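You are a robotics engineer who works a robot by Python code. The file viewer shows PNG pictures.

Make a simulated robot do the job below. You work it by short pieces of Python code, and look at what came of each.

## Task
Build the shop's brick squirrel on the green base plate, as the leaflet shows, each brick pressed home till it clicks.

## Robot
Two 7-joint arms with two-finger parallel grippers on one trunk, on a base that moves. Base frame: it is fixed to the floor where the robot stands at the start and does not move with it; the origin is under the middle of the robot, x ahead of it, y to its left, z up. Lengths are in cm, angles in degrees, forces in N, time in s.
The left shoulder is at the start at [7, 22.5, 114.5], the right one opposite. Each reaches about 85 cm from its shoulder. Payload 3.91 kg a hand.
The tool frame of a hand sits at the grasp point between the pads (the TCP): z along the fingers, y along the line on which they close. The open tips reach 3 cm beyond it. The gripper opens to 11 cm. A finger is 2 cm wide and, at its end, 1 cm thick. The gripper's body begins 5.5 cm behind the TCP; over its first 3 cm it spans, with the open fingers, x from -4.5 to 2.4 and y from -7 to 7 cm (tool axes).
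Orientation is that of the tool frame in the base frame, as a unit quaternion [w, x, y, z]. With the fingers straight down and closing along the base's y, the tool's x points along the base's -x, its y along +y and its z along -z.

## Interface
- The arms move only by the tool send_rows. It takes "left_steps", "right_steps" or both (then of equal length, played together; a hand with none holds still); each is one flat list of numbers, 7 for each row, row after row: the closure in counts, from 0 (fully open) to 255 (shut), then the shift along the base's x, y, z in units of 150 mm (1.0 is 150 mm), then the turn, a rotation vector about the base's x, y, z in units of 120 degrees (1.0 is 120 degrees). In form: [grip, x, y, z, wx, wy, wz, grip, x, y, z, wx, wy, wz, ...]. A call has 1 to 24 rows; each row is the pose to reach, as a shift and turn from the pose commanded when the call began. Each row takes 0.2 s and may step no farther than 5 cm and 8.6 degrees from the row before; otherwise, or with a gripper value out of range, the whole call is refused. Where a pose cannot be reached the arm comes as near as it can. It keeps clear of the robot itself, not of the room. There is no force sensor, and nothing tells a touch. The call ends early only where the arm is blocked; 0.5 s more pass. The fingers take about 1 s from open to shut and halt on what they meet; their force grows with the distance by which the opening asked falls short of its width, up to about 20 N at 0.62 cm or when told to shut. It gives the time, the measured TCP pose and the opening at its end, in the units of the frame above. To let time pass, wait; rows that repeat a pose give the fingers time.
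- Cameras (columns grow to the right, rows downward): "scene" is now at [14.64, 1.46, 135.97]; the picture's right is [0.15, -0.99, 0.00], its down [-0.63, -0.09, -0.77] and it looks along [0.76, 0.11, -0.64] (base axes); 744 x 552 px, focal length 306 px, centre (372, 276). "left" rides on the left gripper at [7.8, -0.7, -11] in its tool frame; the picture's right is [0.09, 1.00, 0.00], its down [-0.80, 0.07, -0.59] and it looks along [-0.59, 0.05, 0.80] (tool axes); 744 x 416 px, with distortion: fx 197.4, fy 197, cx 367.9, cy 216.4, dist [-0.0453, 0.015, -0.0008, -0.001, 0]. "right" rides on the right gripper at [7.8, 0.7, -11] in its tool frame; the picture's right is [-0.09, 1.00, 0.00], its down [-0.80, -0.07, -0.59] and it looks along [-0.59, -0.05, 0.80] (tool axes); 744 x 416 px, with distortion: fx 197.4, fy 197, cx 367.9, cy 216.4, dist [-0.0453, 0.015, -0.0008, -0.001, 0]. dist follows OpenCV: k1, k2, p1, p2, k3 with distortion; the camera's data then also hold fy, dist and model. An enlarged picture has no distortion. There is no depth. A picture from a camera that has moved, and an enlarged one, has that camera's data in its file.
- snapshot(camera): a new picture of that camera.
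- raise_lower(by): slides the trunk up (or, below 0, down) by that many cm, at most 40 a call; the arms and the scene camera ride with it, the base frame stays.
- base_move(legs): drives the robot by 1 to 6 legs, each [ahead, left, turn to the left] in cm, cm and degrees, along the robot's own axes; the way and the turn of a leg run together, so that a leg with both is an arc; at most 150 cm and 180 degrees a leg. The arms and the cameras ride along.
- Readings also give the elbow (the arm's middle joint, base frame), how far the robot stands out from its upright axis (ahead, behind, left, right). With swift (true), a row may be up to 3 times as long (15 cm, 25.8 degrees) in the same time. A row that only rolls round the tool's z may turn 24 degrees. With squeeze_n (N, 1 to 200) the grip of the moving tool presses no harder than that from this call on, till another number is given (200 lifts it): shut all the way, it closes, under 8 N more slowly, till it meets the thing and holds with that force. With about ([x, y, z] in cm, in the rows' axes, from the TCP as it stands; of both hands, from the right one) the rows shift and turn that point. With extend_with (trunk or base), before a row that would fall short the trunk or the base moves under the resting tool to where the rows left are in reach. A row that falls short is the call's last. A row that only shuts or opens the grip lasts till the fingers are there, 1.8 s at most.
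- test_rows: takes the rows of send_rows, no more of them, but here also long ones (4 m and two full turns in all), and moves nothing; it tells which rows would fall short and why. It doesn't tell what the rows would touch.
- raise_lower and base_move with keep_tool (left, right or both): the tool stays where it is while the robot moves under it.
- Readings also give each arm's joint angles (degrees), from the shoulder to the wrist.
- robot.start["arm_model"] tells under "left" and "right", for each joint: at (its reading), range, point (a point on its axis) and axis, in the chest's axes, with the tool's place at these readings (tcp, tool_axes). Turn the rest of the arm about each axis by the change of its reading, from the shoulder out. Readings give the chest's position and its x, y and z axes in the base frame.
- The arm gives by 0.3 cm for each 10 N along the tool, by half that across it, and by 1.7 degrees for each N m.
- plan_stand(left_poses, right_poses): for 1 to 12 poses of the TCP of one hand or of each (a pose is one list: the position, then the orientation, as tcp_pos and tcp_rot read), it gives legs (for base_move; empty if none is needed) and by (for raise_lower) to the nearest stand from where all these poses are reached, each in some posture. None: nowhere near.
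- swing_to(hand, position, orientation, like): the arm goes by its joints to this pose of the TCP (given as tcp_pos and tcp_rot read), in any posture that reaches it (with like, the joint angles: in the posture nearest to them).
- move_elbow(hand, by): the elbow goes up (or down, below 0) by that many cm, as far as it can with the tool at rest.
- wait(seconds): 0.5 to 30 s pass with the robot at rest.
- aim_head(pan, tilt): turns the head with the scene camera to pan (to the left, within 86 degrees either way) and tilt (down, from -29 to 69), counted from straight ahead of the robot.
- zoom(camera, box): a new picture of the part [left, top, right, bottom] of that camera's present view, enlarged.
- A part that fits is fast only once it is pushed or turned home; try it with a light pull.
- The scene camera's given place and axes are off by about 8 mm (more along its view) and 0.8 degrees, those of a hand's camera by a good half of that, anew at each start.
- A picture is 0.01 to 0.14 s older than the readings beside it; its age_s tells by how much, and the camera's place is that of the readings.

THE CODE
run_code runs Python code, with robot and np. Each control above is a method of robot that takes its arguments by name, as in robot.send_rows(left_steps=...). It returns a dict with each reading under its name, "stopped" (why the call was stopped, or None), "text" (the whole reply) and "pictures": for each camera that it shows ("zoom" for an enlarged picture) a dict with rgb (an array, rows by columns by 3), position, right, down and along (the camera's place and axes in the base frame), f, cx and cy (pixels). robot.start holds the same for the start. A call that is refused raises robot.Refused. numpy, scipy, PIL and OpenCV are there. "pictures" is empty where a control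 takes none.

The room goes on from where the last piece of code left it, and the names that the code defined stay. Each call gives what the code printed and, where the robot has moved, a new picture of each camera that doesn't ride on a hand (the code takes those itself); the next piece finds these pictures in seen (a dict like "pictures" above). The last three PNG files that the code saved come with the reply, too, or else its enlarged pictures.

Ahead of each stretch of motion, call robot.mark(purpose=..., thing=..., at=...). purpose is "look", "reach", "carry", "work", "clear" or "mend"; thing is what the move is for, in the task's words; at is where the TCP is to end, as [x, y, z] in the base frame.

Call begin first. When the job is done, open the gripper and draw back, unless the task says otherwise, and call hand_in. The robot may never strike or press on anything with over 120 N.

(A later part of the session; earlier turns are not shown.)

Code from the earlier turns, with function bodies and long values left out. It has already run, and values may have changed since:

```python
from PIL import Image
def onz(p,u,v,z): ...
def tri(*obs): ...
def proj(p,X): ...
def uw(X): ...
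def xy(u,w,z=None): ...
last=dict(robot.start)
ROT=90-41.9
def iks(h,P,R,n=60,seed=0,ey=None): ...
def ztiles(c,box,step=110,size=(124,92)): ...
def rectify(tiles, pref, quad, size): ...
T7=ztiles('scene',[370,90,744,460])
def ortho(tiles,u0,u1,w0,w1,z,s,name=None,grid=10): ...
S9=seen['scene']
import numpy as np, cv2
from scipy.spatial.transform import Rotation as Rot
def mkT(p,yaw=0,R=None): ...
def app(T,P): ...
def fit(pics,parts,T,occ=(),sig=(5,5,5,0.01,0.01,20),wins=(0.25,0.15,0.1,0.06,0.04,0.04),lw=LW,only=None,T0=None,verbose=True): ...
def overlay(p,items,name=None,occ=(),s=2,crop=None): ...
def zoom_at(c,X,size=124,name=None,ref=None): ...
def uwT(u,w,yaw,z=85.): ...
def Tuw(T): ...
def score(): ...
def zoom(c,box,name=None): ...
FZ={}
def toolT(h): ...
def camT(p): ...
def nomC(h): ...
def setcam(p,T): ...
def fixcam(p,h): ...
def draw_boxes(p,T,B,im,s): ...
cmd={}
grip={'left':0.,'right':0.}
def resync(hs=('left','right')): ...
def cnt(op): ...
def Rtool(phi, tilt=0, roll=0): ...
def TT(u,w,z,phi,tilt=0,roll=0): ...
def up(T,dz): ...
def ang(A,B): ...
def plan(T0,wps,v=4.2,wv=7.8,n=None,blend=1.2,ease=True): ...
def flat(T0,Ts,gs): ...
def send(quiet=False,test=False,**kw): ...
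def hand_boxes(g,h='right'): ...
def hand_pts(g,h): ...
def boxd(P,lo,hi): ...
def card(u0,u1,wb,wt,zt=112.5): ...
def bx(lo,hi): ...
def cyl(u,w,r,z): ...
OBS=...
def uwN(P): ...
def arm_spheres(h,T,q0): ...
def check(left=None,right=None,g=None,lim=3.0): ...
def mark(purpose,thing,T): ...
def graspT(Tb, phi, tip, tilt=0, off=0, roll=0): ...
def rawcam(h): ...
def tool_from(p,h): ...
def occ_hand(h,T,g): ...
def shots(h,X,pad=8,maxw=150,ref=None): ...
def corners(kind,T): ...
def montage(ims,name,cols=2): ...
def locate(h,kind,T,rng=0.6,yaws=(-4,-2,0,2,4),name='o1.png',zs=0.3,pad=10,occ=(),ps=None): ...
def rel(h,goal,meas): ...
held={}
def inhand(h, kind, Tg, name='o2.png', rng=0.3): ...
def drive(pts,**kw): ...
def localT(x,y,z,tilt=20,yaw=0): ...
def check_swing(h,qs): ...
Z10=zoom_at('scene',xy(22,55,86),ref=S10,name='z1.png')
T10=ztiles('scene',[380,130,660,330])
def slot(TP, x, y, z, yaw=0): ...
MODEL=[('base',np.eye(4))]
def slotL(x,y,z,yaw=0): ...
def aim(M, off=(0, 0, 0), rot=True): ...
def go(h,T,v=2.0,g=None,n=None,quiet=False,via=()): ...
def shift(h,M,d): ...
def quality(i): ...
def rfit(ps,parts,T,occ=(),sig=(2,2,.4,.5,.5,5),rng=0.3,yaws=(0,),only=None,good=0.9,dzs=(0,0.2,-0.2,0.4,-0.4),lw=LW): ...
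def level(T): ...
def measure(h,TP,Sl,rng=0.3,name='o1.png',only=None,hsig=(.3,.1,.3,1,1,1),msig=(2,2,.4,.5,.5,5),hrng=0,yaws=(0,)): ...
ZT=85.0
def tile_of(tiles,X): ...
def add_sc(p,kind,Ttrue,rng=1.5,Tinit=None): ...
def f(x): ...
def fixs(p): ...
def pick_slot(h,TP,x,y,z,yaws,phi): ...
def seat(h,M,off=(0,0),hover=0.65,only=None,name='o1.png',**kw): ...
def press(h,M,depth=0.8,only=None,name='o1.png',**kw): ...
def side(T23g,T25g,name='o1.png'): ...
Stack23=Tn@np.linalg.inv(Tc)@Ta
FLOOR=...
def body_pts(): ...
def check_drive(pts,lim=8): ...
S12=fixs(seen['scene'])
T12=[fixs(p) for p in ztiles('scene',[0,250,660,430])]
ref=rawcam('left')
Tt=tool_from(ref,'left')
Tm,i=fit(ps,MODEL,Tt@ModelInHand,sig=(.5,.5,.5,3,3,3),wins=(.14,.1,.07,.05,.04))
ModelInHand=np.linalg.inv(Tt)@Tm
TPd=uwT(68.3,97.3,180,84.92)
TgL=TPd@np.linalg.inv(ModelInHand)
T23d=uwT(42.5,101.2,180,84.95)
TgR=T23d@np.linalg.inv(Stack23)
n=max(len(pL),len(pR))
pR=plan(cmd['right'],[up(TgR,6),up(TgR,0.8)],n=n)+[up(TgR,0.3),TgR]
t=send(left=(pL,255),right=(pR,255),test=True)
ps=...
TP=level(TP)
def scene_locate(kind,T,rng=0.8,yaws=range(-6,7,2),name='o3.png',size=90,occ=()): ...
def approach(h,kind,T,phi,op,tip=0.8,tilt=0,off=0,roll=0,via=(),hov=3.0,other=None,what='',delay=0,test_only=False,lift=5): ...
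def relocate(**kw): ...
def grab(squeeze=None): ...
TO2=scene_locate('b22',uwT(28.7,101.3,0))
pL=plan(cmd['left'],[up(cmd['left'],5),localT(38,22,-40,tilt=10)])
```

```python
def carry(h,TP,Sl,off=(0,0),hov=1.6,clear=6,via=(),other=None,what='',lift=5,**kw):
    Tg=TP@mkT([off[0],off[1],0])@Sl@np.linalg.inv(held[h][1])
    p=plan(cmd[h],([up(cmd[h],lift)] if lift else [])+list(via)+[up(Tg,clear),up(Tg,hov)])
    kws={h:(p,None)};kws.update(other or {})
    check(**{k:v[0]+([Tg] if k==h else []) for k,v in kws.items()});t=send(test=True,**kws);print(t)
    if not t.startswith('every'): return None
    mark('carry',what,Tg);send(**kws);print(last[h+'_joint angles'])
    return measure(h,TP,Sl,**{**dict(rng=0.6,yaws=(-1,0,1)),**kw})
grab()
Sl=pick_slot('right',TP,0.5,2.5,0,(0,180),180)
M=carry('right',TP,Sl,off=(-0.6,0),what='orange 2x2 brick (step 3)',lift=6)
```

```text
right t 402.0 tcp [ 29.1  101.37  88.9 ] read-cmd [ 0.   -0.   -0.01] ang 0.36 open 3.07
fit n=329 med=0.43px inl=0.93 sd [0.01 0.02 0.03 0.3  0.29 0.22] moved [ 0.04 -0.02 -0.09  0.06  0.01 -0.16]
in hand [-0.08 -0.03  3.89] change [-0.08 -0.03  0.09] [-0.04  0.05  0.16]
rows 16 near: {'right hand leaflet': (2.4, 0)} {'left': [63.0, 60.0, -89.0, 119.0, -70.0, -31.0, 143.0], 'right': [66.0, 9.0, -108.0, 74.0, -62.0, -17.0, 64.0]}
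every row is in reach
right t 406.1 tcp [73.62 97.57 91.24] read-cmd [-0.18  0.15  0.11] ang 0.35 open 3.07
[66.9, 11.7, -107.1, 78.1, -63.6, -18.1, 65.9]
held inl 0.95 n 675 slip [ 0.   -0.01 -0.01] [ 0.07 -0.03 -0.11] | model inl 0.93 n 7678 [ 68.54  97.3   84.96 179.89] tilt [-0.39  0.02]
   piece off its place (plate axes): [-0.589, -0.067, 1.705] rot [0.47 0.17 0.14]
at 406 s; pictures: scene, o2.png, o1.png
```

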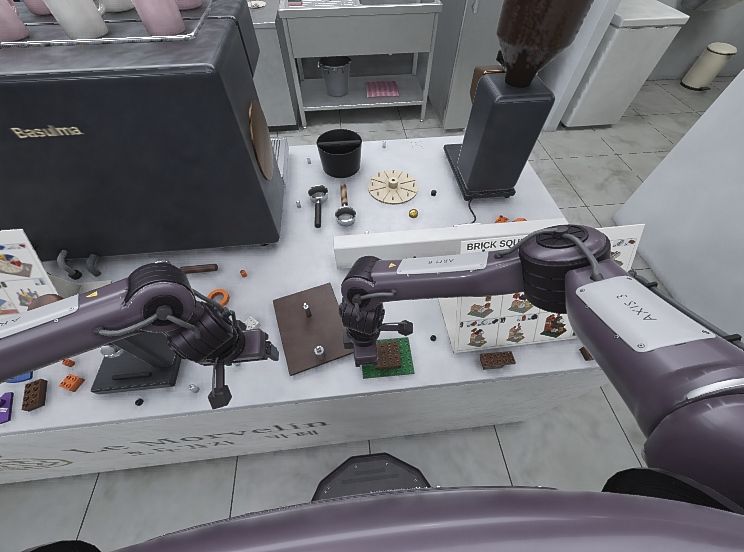

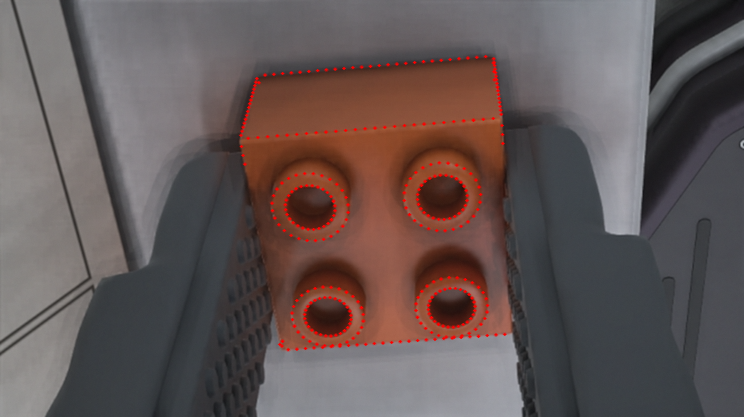

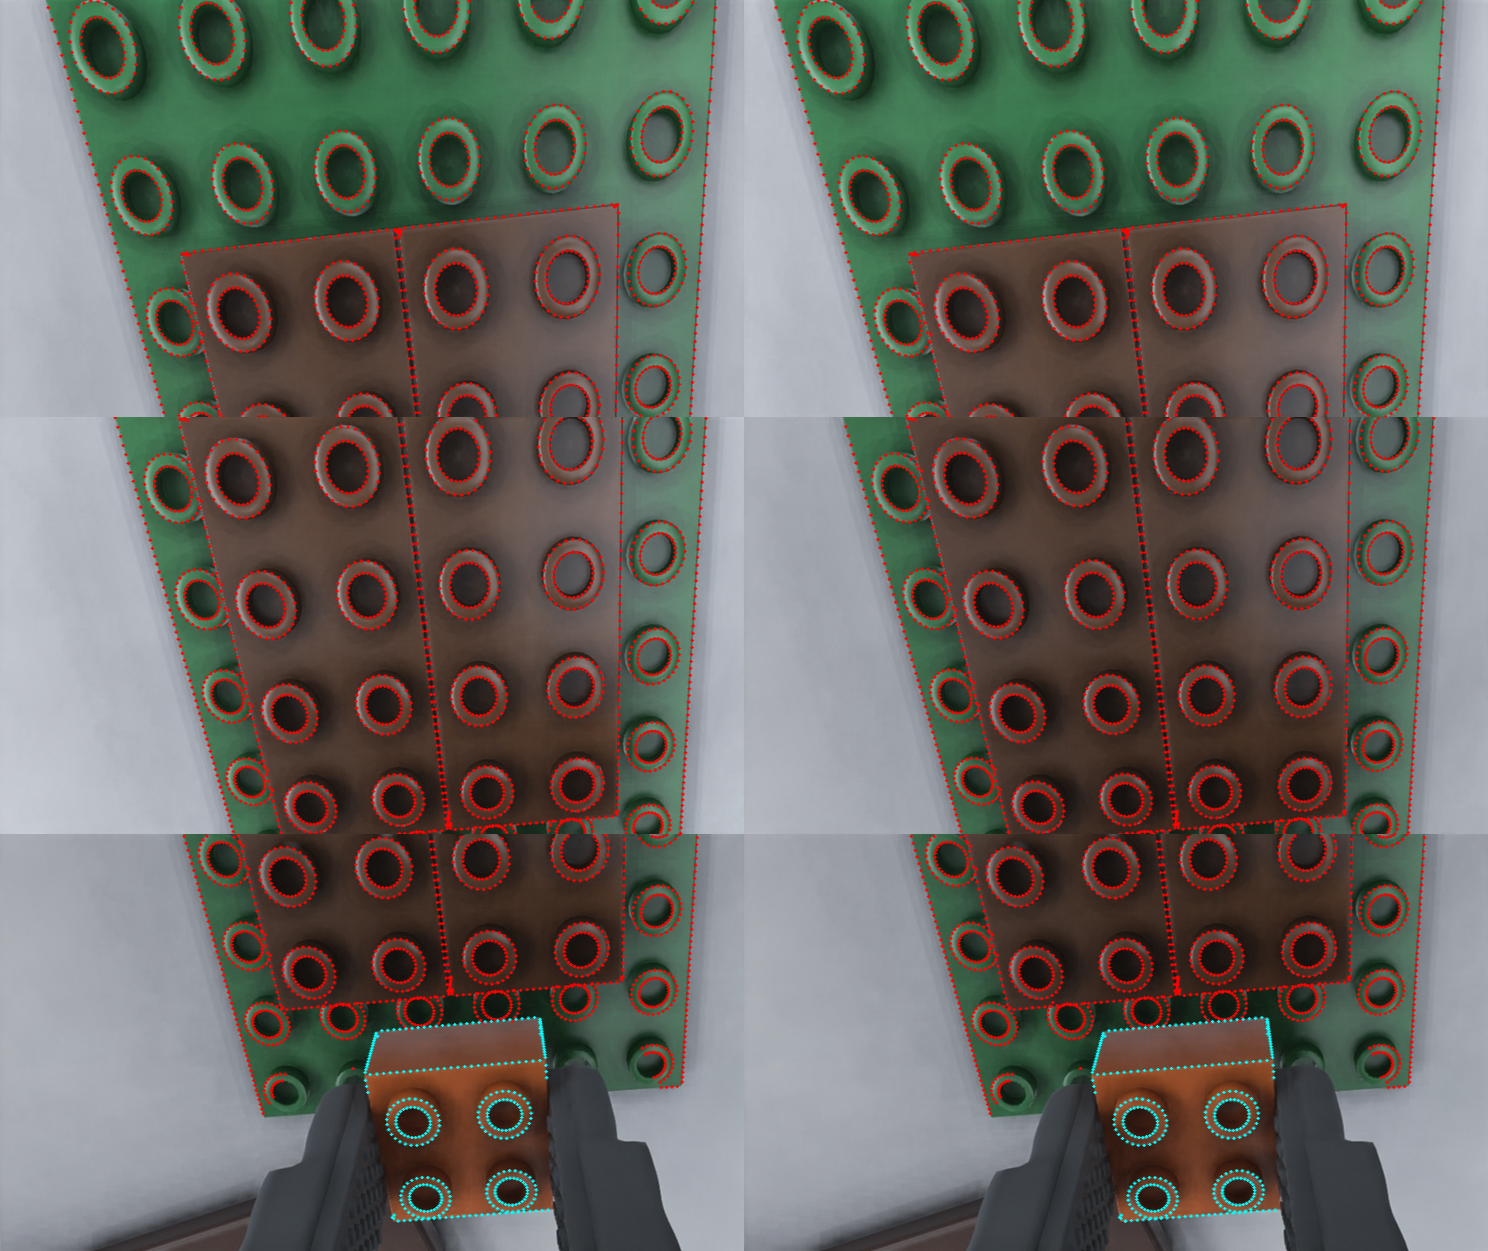

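```python
def shots(h,X,pad=8,maxw=150,ref=None):
    ref=ref or rawcam(h);uv=proj(ref,X)
    l,t=np.maximum(uv.min(0)-pad,0);r_,b=np.minimum(uv.max(0)+pad,[744,258])
    sx=max(r_-l,min((b-t)*744/416,maxw),124)
    if sx>1.3*maxw: sx=maxw
    sx=float(sx);sy=sx*416/744
    nx=int(np.ceil((r_-l-10)/(sx-10)-1e-3));ny=int(np.ceil((b-t-8)/(sy-8)-0.1));out=[]
    xs=np.linspace(l,r_-sx,nx) if nx>1 else [(l+r_-sx)/2];ys=np.linspace(t,b-sy,ny) if ny>1 else [(t+b-sy)/2]
    for y in ys:
        for x in xs:
            x=int(np.clip(x,0,744-sx));y=int(np.clip(y,0,416-sy))
            p=fixcam(zoom(h,[x,y,x+int(sx),y+int(round(sy))]),h)
            p['occ']=occ_hand(h,tool_from(p,h),last[h+'_opening']);out.append(p)
    return out
def view(M,name='o1.png',n=2):
    ps=M['ps'][-n:];montage([overlay(p,[(MODEL,M['TP']),(held[M['h']][0],M['Tb'])],s=1) for p in ps],name)
def pull(h,M,by=0.35,**kw):
    mark('work','light pull',cmd[h])
    go(h,shift(h,M,(0,0,M['give']+by)),n=3,quiet=True)
    M2=measure(h,up(M['TP'],by),M['Sl'],name=None,msig=(2,2,.5,2,2,5),**kw);M2['by']=by;print('   model lifted by %.2f'%(M2['TP'][2,3]-M['TP'][2,3]));return M2
def install(h,M,what,off=(0,0),depth=0.8,dopull=True,**kw):
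    M,ok=seat(h,M,off=off,name=None,**kw)
    if ok:
        mark('work','press home: '+what,cmd[h]);M=press(h,M,depth=depth,name=None,**kw)
        ok=abs(M['e'][2])<0.045 and np.abs(M['e'][:2]).max()<0.05
        if ok and dopull:
            M=pull(h,M,**kw);ok=abs(M['e'][2])<0.045
    view(M);print('OK' if ok else 'NOT DONE');return M,ok
def release(h,M,op,what):
    global TP
    mark('clear',what,up(cmd[h],5))
    Td=up(cmd[h],-M['by']-0.03) if 'by' in M else up(cmd[h],M['give'])
    send(quiet=True,**{h:([Td,Td],[255,cnt(op)])})
    MODEL.append((held[h][0],M['Sl']));TP=level(M['TP']);TP[2,3]=ZT
M,ok=install('right',M,'orange 2x2 brick (step 3)',off=(-0.05,0))
```

```text
held inl 0.97 n 290 slip [ 0.   -0.    0.01] [ 0.03  0.06 -0.02] | model inl 0.93 n 3825 [ 68.4   97.27  84.83 179.83] tilt [-0.23 -0.06]
   piece off its place (plate axes): [-0.084, 0.059, 0.585] rot [-0.13 -0.43  0.18]
held inl 0.98 n 293 slip [-0.  0. -0.] [-0.1  -0.03 -0.07] | model inl 0.93 n 3820 [ 68.51  97.36  84.97 179.93] tilt [-0.33 -0.05]
   piece off its place (plate axes): [-0.006, 0.003, 0.318] rot [-0.19 -0.41  0.11]
right t 408.7 tcp [73.11 97.3  89.26] read-cmd [-0.09 -0.09  0.67] ang 0.27 open 3.06
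held inl 0.99 n 277 slip [-0.   -0.   -0.08] [ 0.23 -0.55  0.05] | model inl 0.94 n 2477 [ 68.51  97.39  84.89 179.91] tilt [-0.37 -0.09]
   piece off its place (plate axes): [-0.018, 0.001, -0.024] rot [0.09 0.03 0.04]
held inl 0.99 n 280 slip [ 0.   -0.01 -0.03] [ 0.2  -0.04  0.05] | model inl 0.95 n 2441 [ 68.6   97.51  85.29 179.94] tilt [-0.42  0.22]
   piece off its place (plate axes): [-0.02, 0.007, -0.029] rot [0.23 0.06 0.  ]
   model lifted by 0.41
OK
at 410 s; pictures: scene, o1.png
```

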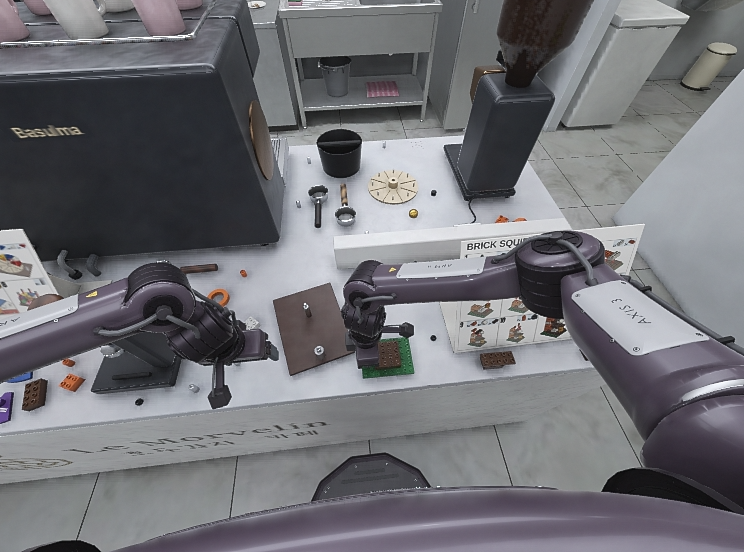

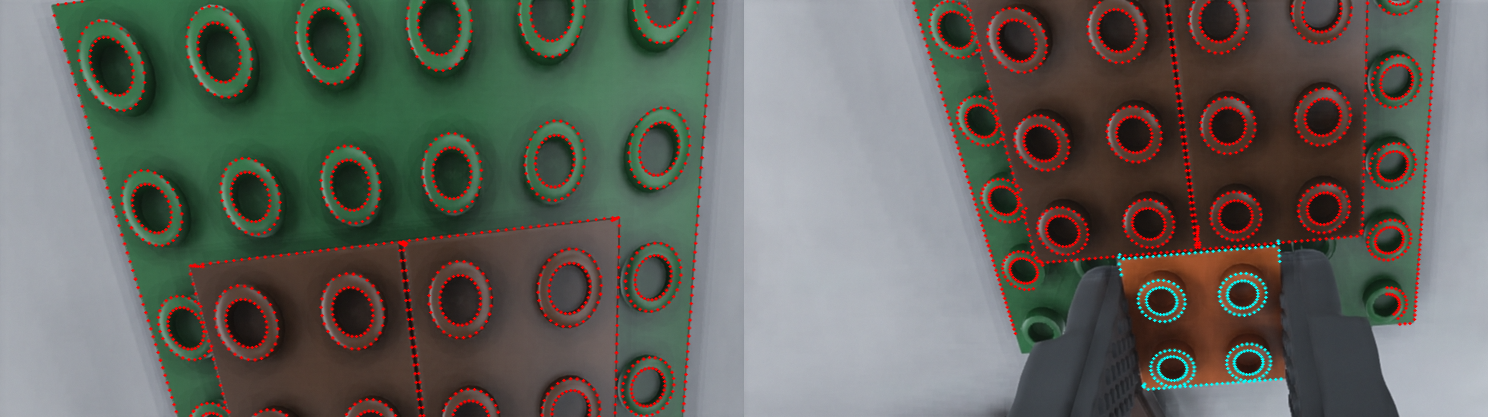

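```python
Za=fixs(zoom('scene',[0,270,200,418]));Zb=fixs(zoom('scene',[0,330,124,422]))
T7f=[fixs(p) for p in T7]
pb=tile_of(T7f,xy(133,93,102))
montage([Za['rgb'],Zb['rgb'],pb['rgb'],tile_of(T7f,xy(145,93,88))['rgb']],'z1.png')
Zb2=tile_of(T7f,xy(145,93,88))
```

```text
at 410 s; pictures: z1.png
```

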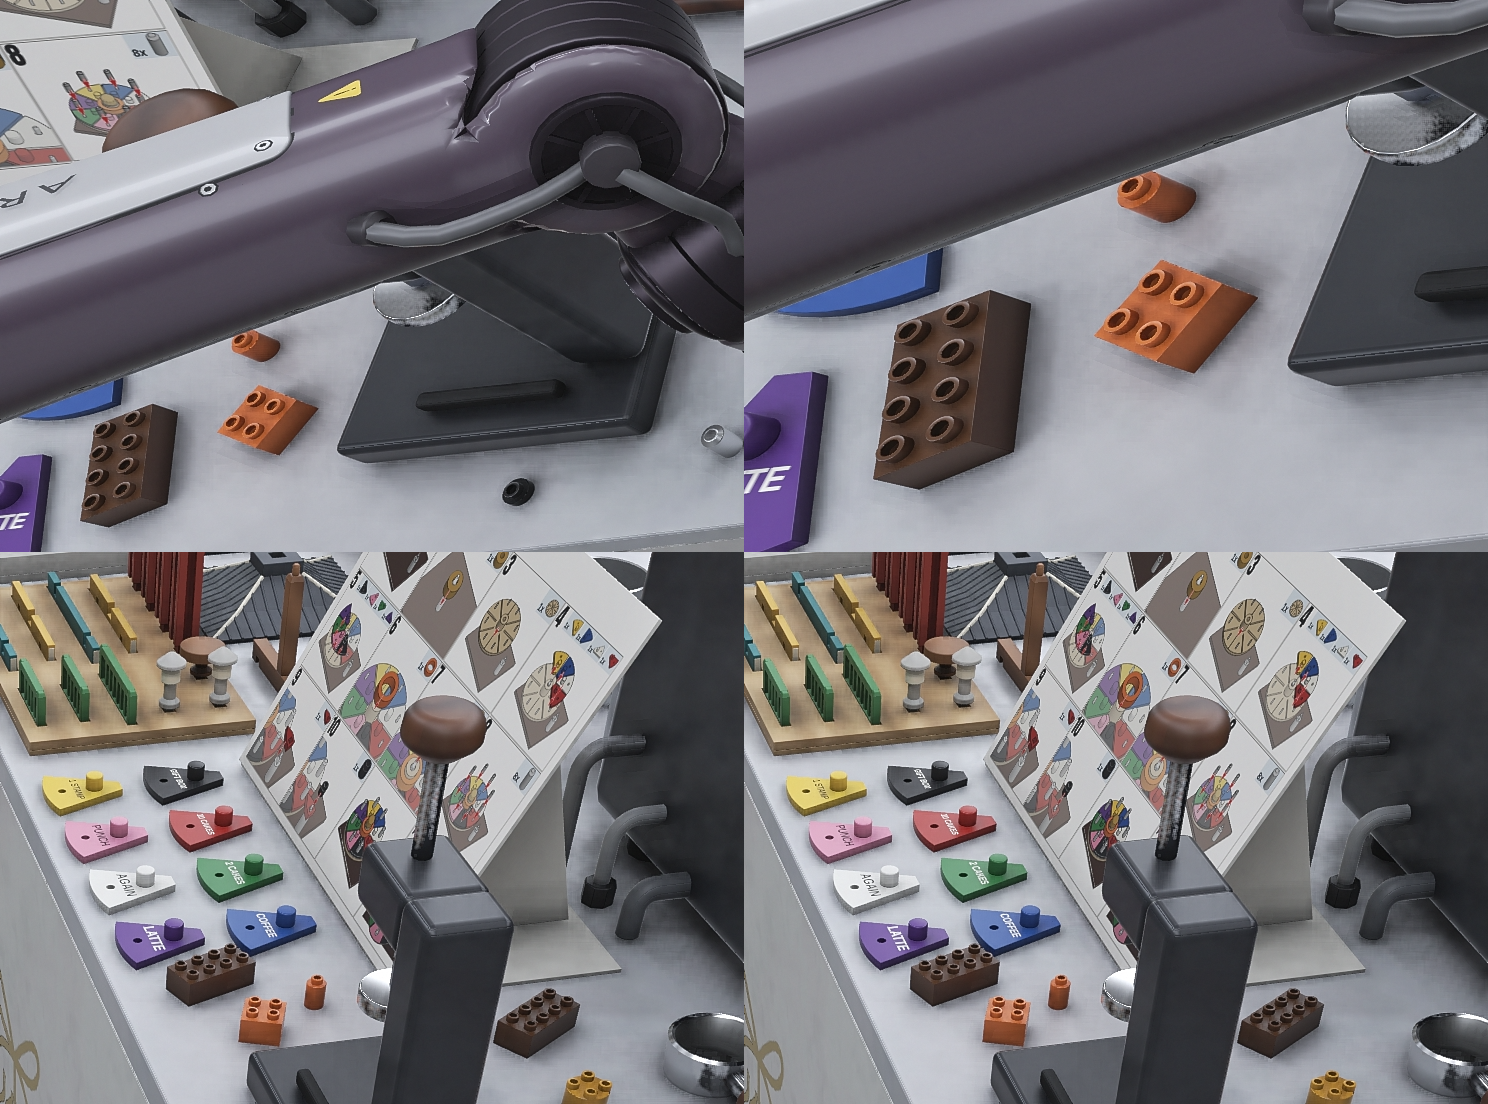

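```python
S9f=fixs(S9)
X,e=tri((pb,444,728-552),(S12,47,305),(S9f,41,310));print('knob',uw(X),e)
X,e=tri((pb,402,903-552),(S12,126,323),(S9f,122,331));print('head corner',uw(X),e)
X,e=tri((pb,361,848-552),(S12,62,338),(S9f,57,346));print('head corner far',uw(X),e)
X,e=tri((pb,661,621-552),(S12,22,229),(S9f,11,236));print('prize top',uw(X),e)
print('prize bottom',uw(onz(pb,241,766-552,85.5)),uw(onz(pb,620,970-552,85)),uw(onz(pb,365,968-552,85.5)))
PIECE={}
for n,k,T in(('C','b24',uwT(140.5,75.5,118)),('D','b24',uwT(152,98.3,112)),('O3','b22',uwT(144.2,96.3,-18)),('G2','r22',uwT(130,75.8,35)),('W22','b22',uwT(103.8,85,45)),('O1','b22',uwT(71.2,82.6,-24)),('G1','r22',uwT(53.3,73.8,0))):
    ps=[tile_of(T12,T[:3,3])]+([tile_of(T7f,T[:3,3])] if n!='G1' else [])
    T2,i=rfit(ps,k,T,rng=1.0,yaws=range(-12,13,3) if k!='r22' else range(-45,45,8),sig=(5,5,.1,.1,.1,9),dzs=(0,));PIECE[n]=T2;print(n,Tuw(T2),round(i['inl'],2))
```

```text
knob [127.92  93.14 114.85] [np.float64(0.15135122309475738), np.float64(0.04010053227399631), np.float64(0.11765058268413242)]
head corner [116.11  97.47 111.04] [np.float64(1.644921416339458), np.float64(1.401976878451611), np.float64(0.25924182489969866)]
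head corner far [130.81  95.75 106.59] [np.float64(0.1557008586265323), np.float64(0.3692360088410572), np.float64(0.22475819419072765)]
prize top [145.13  71.09 112.77] [np.float64(0.48478361273646375), np.float64(0.2619922221939358), np.float64(0.2344303474090011)]
prize bottom [189.78  84.31  85.5 ] [148.81  64.39  85.  ] [152.48  84.94  85.5 ]
C [141.18  74.99  84.96 123.21] 0.91
D [151.56  98.37  85.06 110.35] 0.92
O3 [144.37  96.28  84.89 -23.33] 0.96
G2 [130.54  75.57  85.04  26.98] 0.94
W22 [104.06  84.65  84.96  47.91] 0.92
O1 [ 71.41  82.5   84.89 -24.54] 0.92
G1 [53.14 73.91 85.    2.4 ] 0.99
at 410 s; pictures: none, as the robot has not moved
```

```python
OBS['presscol']=bx((121,90,85),(126.5,96.5,107.3));OBS['presshead']=bx((121,90,96),(132,96.5,107.3));OBS['lever']=cyl(128,93.2,3.3,117.5);OBS['prize']=card(145.5,190,85,70.5)
OBS['pressbase']=bx((120,85,85),(139.5,99.5,87.5))
release('right',M,5.0,'orange 2x2 brick')
pR=plan(cmd['right'],[up(cmd['right'],6),localT(33,-12,-41,tilt=0,yaw=85)]);pL=plan(cmd['left'],[localT(33,22,-41,tilt=0,yaw=-70)])
check(left=pL,right=pR);t=send(left=(pL,cnt(7.8)),right=(pR,None),test=True);print(t)
if t.startswith('every'):
    send(left=(pL,cnt(7.8)),right=(pR,None));print(last['left_joint angles'],last['right_joint angles'],last['stands out'])
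    LOAD={'left':1,'right':1};check_drive([(126,143,-90)])
```

```text
rows 11 near: {} {'left': [66.0, 60.0, -95.0, 121.0, -73.0, -23.0, 78.0], 'right': [74.0, 38.0, -103.0, 117.0, -74.0, -22.0, 82.0]}
every row is in reach
left t 413.7 tcp [ 97.34 105.54 101.15] read-cmd [ 0.05 -0.14  0.2 ] ang 0.29 open 7.75
right t 413.7 tcp [ 63.41 105.68 100.84] read-cmd [ 0.12  0.19 -0.16] ang 0.31 open 4.99
[66.7, 60.2, -95.3, 121.0, -73.5, -22.9, 78.1] [77.3, 37.1, -107.4, 117.8, -72.1, -20.4, 84.0] [42.2, 26.5, 54.3, 46.1]
{'base counter': (6.2, 0.0, 0.0), 'arm presscol': (5.1, 0.0, 0.5), 'arm presshead': (5.1, 0.0, 0.5), 'arm lever': (4.1, 0.0, 0.5), 'arm post1': (6.5, 0.0, 0.5)}
at 414 s; pictures: scene
```

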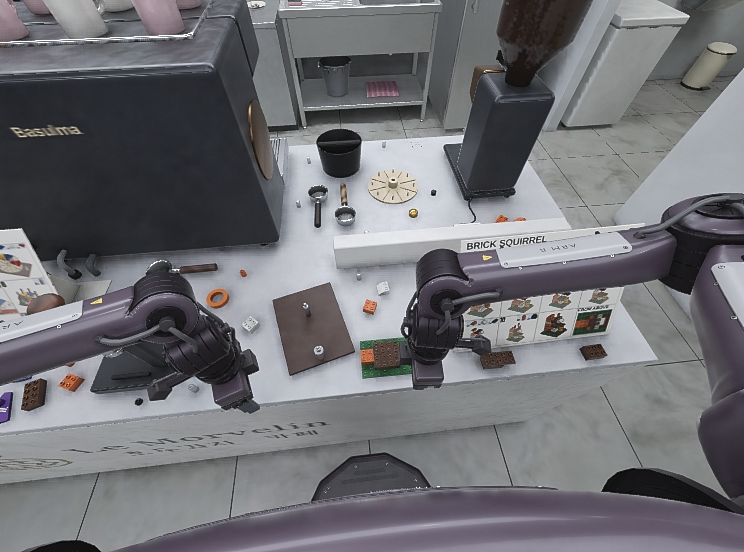

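```python
mark('reach','brown 2x4 brick (step 3)',graspT(PIECE['D'],20,0.8))
drive([(126,143.5,-90)])
T=PIECE['D']
if approach('left','b24',T,Tuw(T)[3]-90,7.8,tip=0.85,what='brown 2x4 brick (step 3)'): relocate()
```

```text
drive None 417.5 [126.08 143.58 -89.6 ]
rows 7 near: {} {'left': [61.0, 43.0, -99.0, 79.0, -57.0, -15.0, 53.0], 'right': [77.0, 37.0, -107.0, 118.0, -72.0, -20.0, 84.0]}
every row is in reach
left t 419.2 tcp [151.56  98.21  91.66] read-cmd [-0.   -0.17 -0.25] ang 0.41 open 7.75
fit n=674 med=0.35px inl=0.89 sd [0.01 0.01 0.01 0.17 0.15 0.09] moved [-0.03 -0.01  0.03  0.18  0.27  0.17]
b24 at [151.75  98.57  85.09 110.52]
at 419 s; pictures: scene, o1.png
```

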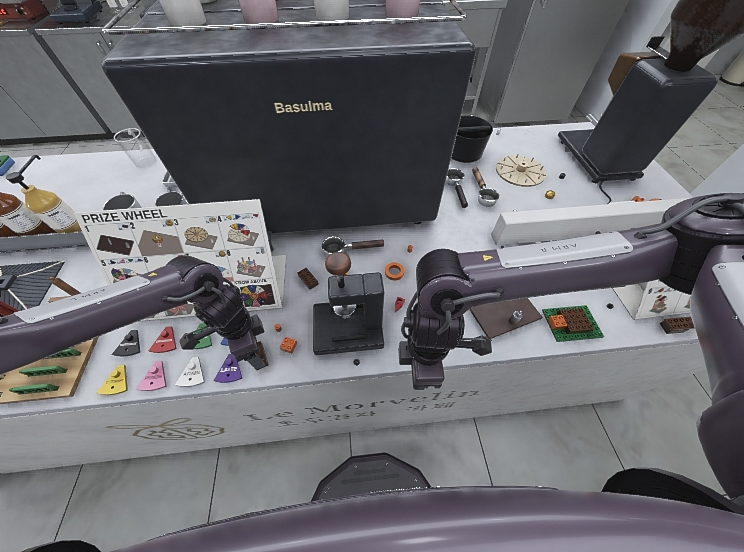

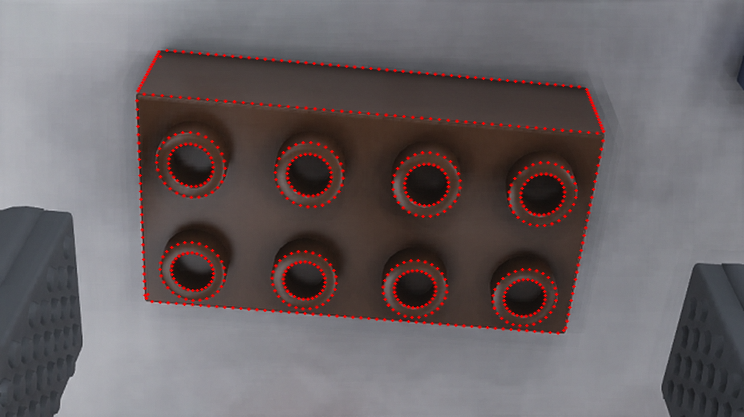

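```python
grab()
T10f=[fixs(p) for p in T10]
T=uwT(45.8,74.2,4);ps=[tile_of(T10f,T[:3,3])]
TW,i=rfit(ps,'b24',T,rng=1.0,yaws=range(-6,7,2),sig=(5,5,.1,.1,.1,9),dzs=(0,),occ=[]);print(Tuw(TW),i['inl']);PIECE['W24']=TW
for n,k,T in(('O24','b24',uwT(24.3,55.6,50)),('OS','slope',uwT(17.3,55.3,-65))):
    T2,i=rfit([fixs(Z10)],k,T,rng=1.5,yaws=range(-21,22,3),sig=(5,5,.1,.1,.1,9),dzs=(0,));PIECE[n]=T2;print(n,Tuw(T2),round(i['inl'],2))
montage([overlay(ps[0],[('b24',TW)],s=1),overlay(fixs(Z10),[('b24',PIECE['O24']),('slope',PIECE['OS'])],s=1)],'o1.png')
q=fixs(Z10);print('rail foot',uw(onz(q,98,386,85)),uw(onz(q,185,404,85)))
for z in(94,94.5,95,95.5): print(z,uw(onz(q,112,261,z)),uw(onz(q,207,277,z)))
```

```text
left t 421.2 tcp [151.72  98.78  88.96] read-cmd [ 0.11  0.06 -0.04] ang 0.23 open 6.27
fit n=624 med=0.33px inl=0.85 sd [0.01 0.01 0.01 0.2  0.17 0.13] moved [-0.12  0.04 -0.17 -0.01 -0.02  0.1 ]
in hand [-0.19 -0.    4.02] change [-0.19 -0.    0.17] [-0.    0.02 -0.1 ]
[45.67 73.59 85.04  7.54] 0.9135032111053961
O24 [25.25 55.45 85.07 47.65] 0.98
OS [ 18.13  54.94  85.   -62.95] 0.93
rail foot [10.85 67.76 85.  ] [11.02 62.87 85.  ]
94 [11.3  67.98 94.  ] [11.66 63.06 94.  ]
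94.5 [10.78 67.9  94.5 ] [11.14 63.02 94.5 ]
95 [10.26 67.83 95.  ] [10.62 62.98 95.  ]
95.5 [ 9.74 67.75 95.5 ] [10.09 62.94 95.5 ]
at 421 s; pictures: scene, o2.png, o1.png
```

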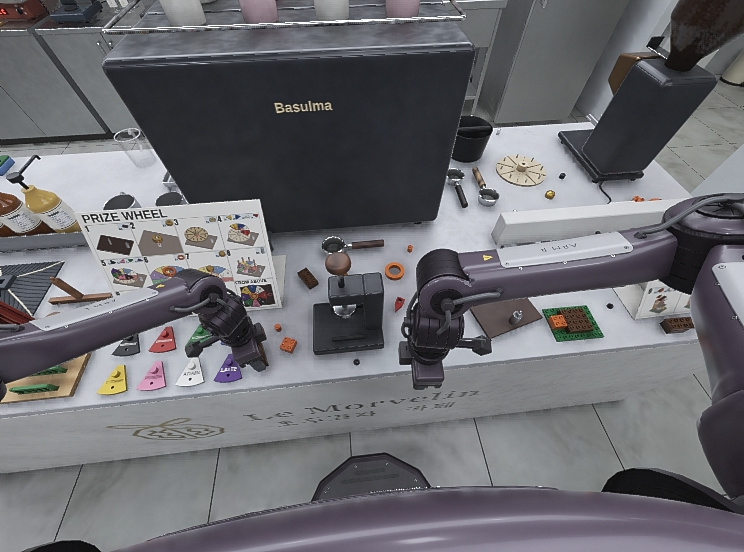

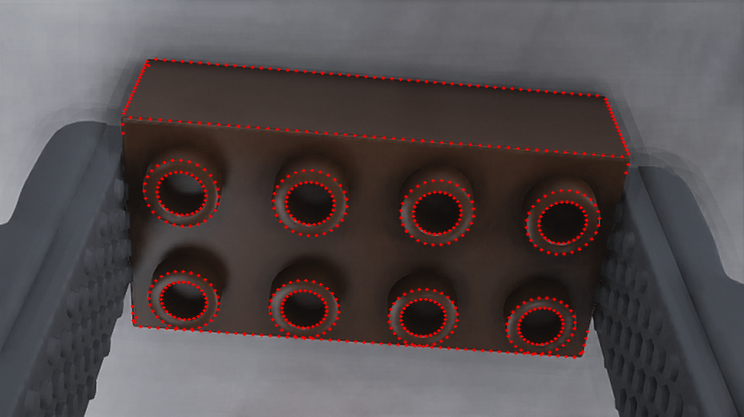

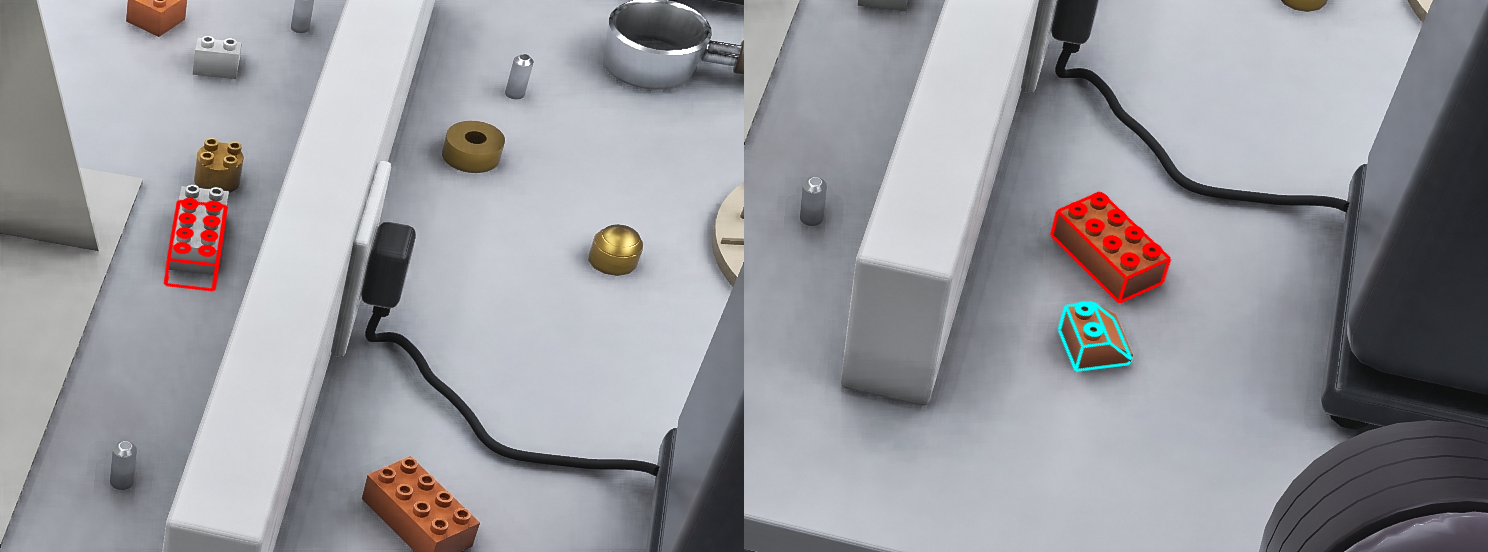

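```python
OBS['rail']=bx((10.5,62.8,85),(80.5,68.0,94.6));OBS['strut']=bx((42,79.5,85),(43.5,86,100))
p=fixcam(FZ['right'][0],'right');TW,i=rfit([p],'b24',uwT(47,73.6,6),rng=0.7,yaws=range(-6,7,2),sig=(5,5,.2,.3,.3,9),occ=occ_hand('right',tool_from(p,'right'),11));print(Tuw(TW),i['inl']);PIECE['W24']=TW
overlay(p,[('b24',TW)],s=1,name='o1.png')
def eval_stand(h,stand,zc,T,g,n=14):
    A=Rot.from_euler('z',stand[2]-ROT,degrees=True).as_matrix();c=xy(stand[0],stand[1],zc)+A@[0.4,0.1,0]
    out=[]
    for mg,q,pts in iks(h,A.T@(T[:3,3]-c),A.T@T[:3,:3],n=n):
        pts=pts@A.T+c
        S=[(pts[3]+(pts[4]-pts[3])*s,r) for s,r in zip(np.linspace(0,1,8),[5.8,5,4.2,4,4,4,4.2,5.3])]+[(pts[5],5.5),(pts[6],4.2),((pts[4]+pts[5])/2,4.8)]
        P=uwN(np.array([s[0] for s in S]));r=np.array([s[1] for s in S])
        out.append((round(float(min((f(P)-r).min() for f in OBS.values())),1),np.round(q).astype(int).tolist()))
    HP=uwN(app(T,hand_pts(g,h)));hb=min((round(float(f(HP).min()),1),k) for k,f in OBS.items())
    return hb,sorted(out)
for stand,zc in(((66,136,-90),142),((66,136,-90),128),((72,136,-120),135)):
    for tilt in(15,25):
        hb,o=eval_stand('left',stand,zc,graspT(TW,Tuw(TW)[3],1.0,tilt=tilt,off=0.3),4.8,n=8);print(stand,zc,tilt,hb,o[:1],o[-1:])
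```

```text
[46.27 73.67 85.05  7.36] 0.926246582171372
(66, 136, -90) 142 15 (0.4, 'rail') [] []
(66, 136, -90) 142 25 (0.6, 'rail') [] []
(66, 136, -90) 128 15 (0.4, 'rail') [] []
(66, 136, -90) 128 25 (0.6, 'rail') [] []
(72, 136, -120) 135 15 (0.4, 'rail') [(-3.4, [52, -19, 26, 29, 42, -60, -97])] [(-3.4, [52, -19, 26, 29, 42, -60, -97])]
(72, 136, -120) 135 25 (0.6, 'rail') [(5.0, [39, -1, 0, 43, -39, -60, -14])] [(5.0, [65, 14, -83, 37, -50, 0, 53])]
at 421 s; pictures: o1.png
```

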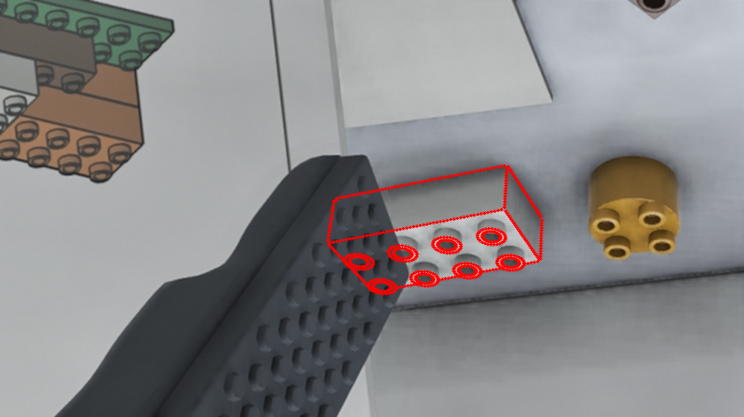

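```python
stand=(72,137,-130)
hb,o=eval_stand('left',stand,142.3,graspT(TW,Tuw(TW)[3],1.0,tilt=25,off=0.3),4.8,n=10);print(hb,o)
mark('carry','brown 2x4 brick (step 3)',TT(63.7,97.3,89.5,0))
pL=plan(cmd['left'],[up(cmd['left'],6),localT(34,22,-41,tilt=0,yaw=-60)]);check(left=pL);t=send(left=(pL,255),test=True);print(t)
if t.startswith('every'):
    send(left=(pL,255));LOAD={'left':3.5,'right':1};check_drive([(100,143,-90),stand])
```

```text
(0.6, 'rail') [(1.2, [36, -11, 37, 43, 10, -60, -81]), (5.0, [43, 16, -26, 30, -47, -28, 10])]
rows 6 near: {} {'left': [66.0, 59.0, -93.0, 119.0, -74.0, -22.0, 87.0], 'right': [77.0, 37.0, -107.0, 117.0, -72.0, -20.0, 84.0]}
every row is in reach
left t 422.9 tcp [148.4  109.23 100.93] read-cmd [-0.    0.04 -0.01] ang 0.26 open 6.27
{'base counter': (3.6, 1.0, 0.8), 'arm presshead': (4.6, 1.0, 0.1), 'arm lever': (4.4, 0.0, 0.8), 'arm presscol': (4.6, 1.0, 0.1), 'arm post1': (4.4, 1.0, 0.5), 'arm post2': (7.0, 1.0, 0.6)}
at 423 s; pictures: scene
```

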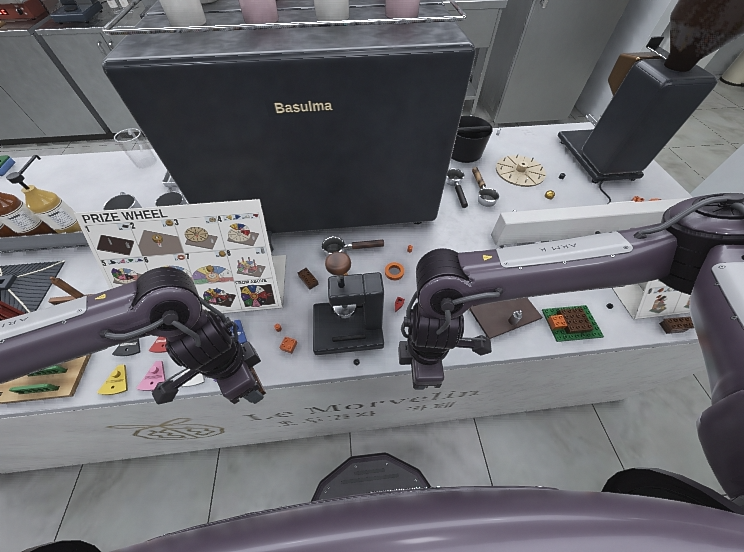

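```python
rt=[(86,145,-100),(72,137.5,-130)];check_drive(rt)
drive(rt)
Sl=pick_slot('left',TP,6.5,2.5,0,(90,-90),0)
M=carry('left',TP,Sl,off=(0.6,0),what='brown 2x4 brick (step 3)',lift=0,name=None)
if M: view(M)
```

```text
{'base counter': (4.5, 1.0, 1.0), 'arm presshead': (4.6, 0.0, 0.5), 'arm lever': (4.1, 0.0, 0.5), 'arm presscol': (4.6, 0.0, 0.5), 'arm post1': (4.4, 1.0, 0.3)}
drive None 427.5 [  72.91  137.35 -130.2 ]
rows 6 near: {} {'left': [56.0, 44.0, -97.0, 97.0, -60.0, -28.0, 87.0], 'right': [77.0, 37.0, -107.0, 117.0, -72.0, -20.0, 84.0]}
every row is in reach
left t 428.8 tcp [63.24 97.51 91.25] read-cmd [-0.13 -0.   -0.01] ang 0.11 open 6.27
[56.2, 44.8, -95.4, 99.5, -63.5, -28.0, 89.0]
held inl 0.96 n 553 slip [ 0.   -0.01 -0.  ] [ 0.11 -0.05  0.  ] | model inl 0.92 n 4035 [  68.38   97.44   85.03 -179.9 ] tilt [-0.02 -0.06]
   piece off its place (plate axes): [0.338, -0.131, 1.603] rot [-0.09  0.01 -0.02]
at 429 s; pictures: scene, o1.png
```

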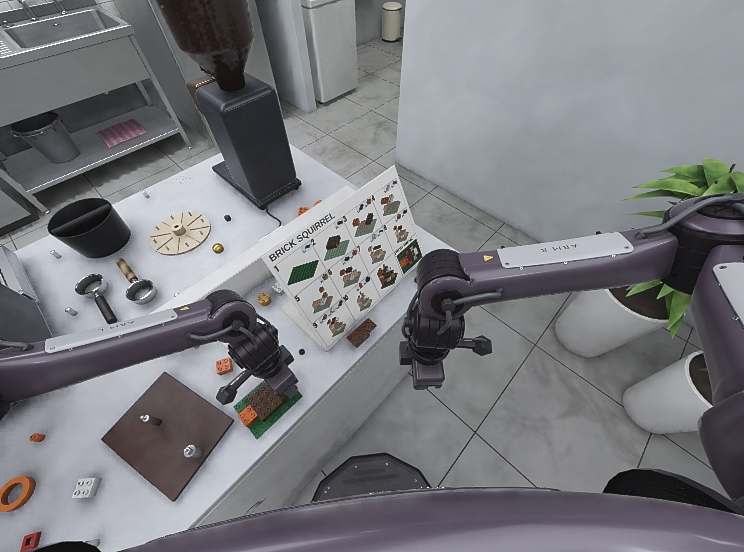

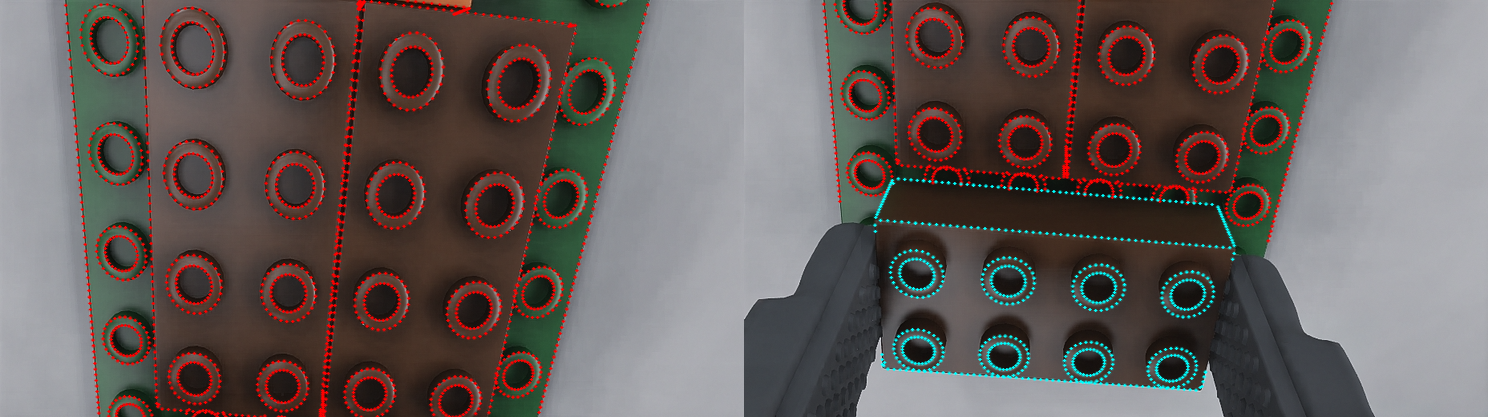

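```python
M,ok=install('left',M,'brown 2x4 brick (step 3)',off=(0.05,0))
S13=robot.snapshot(camera='scene')['pictures']['scene']
T13=ztiles('scene',[255,160,430,355]);
LF2=rectify(T13,S13,[(260,256),(397,165),(420,267),(327,348)],(2100,1500))
Image.fromarray(LF2[140:1050]).save('leaf1.png');Image.fromarray(LF2[1020:]).save('leaf2.png')
```

```text
held inl 0.97 n 484 slip [ 0.01 -0.   -0.01] [0.01 0.07 0.  ] | model inl 0.93 n 4095 [ 68.33  97.41  85.08 179.98] tilt [ 0.05 -0.14]
   piece off its place (plate axes): [-0.025, -0.01, 0.675] rot [-0.14  0.02 -0.03]
held inl 0.95 n 484 slip [-0.01 -0.    0.  ] [ 0.04 -0.05  0.04] | model inl 0.93 n 4104 [  68.43   97.51   85.12 -179.93] tilt [-0.   -0.14]
   piece off its place (plate axes): [0.021, -0.01, 0.319] rot [-0.07  0.   -0.1 ]
left t 431.6 tcp [63.62 97.54 89.39] read-cmd [-0.01  0.16  0.66] ang 0.21 open 6.3
held inl 0.97 n 465 slip [ 0.07  0.   -0.26] [-0.08  0.59 -0.04] | model inl 0.93 n 2601 [ 68.37  97.55  85.1  180.  ] tilt [-0.05 -0.12]
   piece off its place (plate axes): [0.024, -0.009, 0.003] rot [-0.02  0.59 -0.1 ]
held inl 0.97 n 472 slip [ 0.    0.   -0.01] [0.   0.02 0.01] | model inl 0.94 n 2508 [  68.39   97.42   85.58 -179.86] tilt [ 0.02 -0.16]
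   piece off its place (plate axes): [0.024, -0.01, 0.002] rot [-0.01  0.61 -0.11]
   model lifted by 0.48
OK
at 433 s; pictures: scene, o1.png
```

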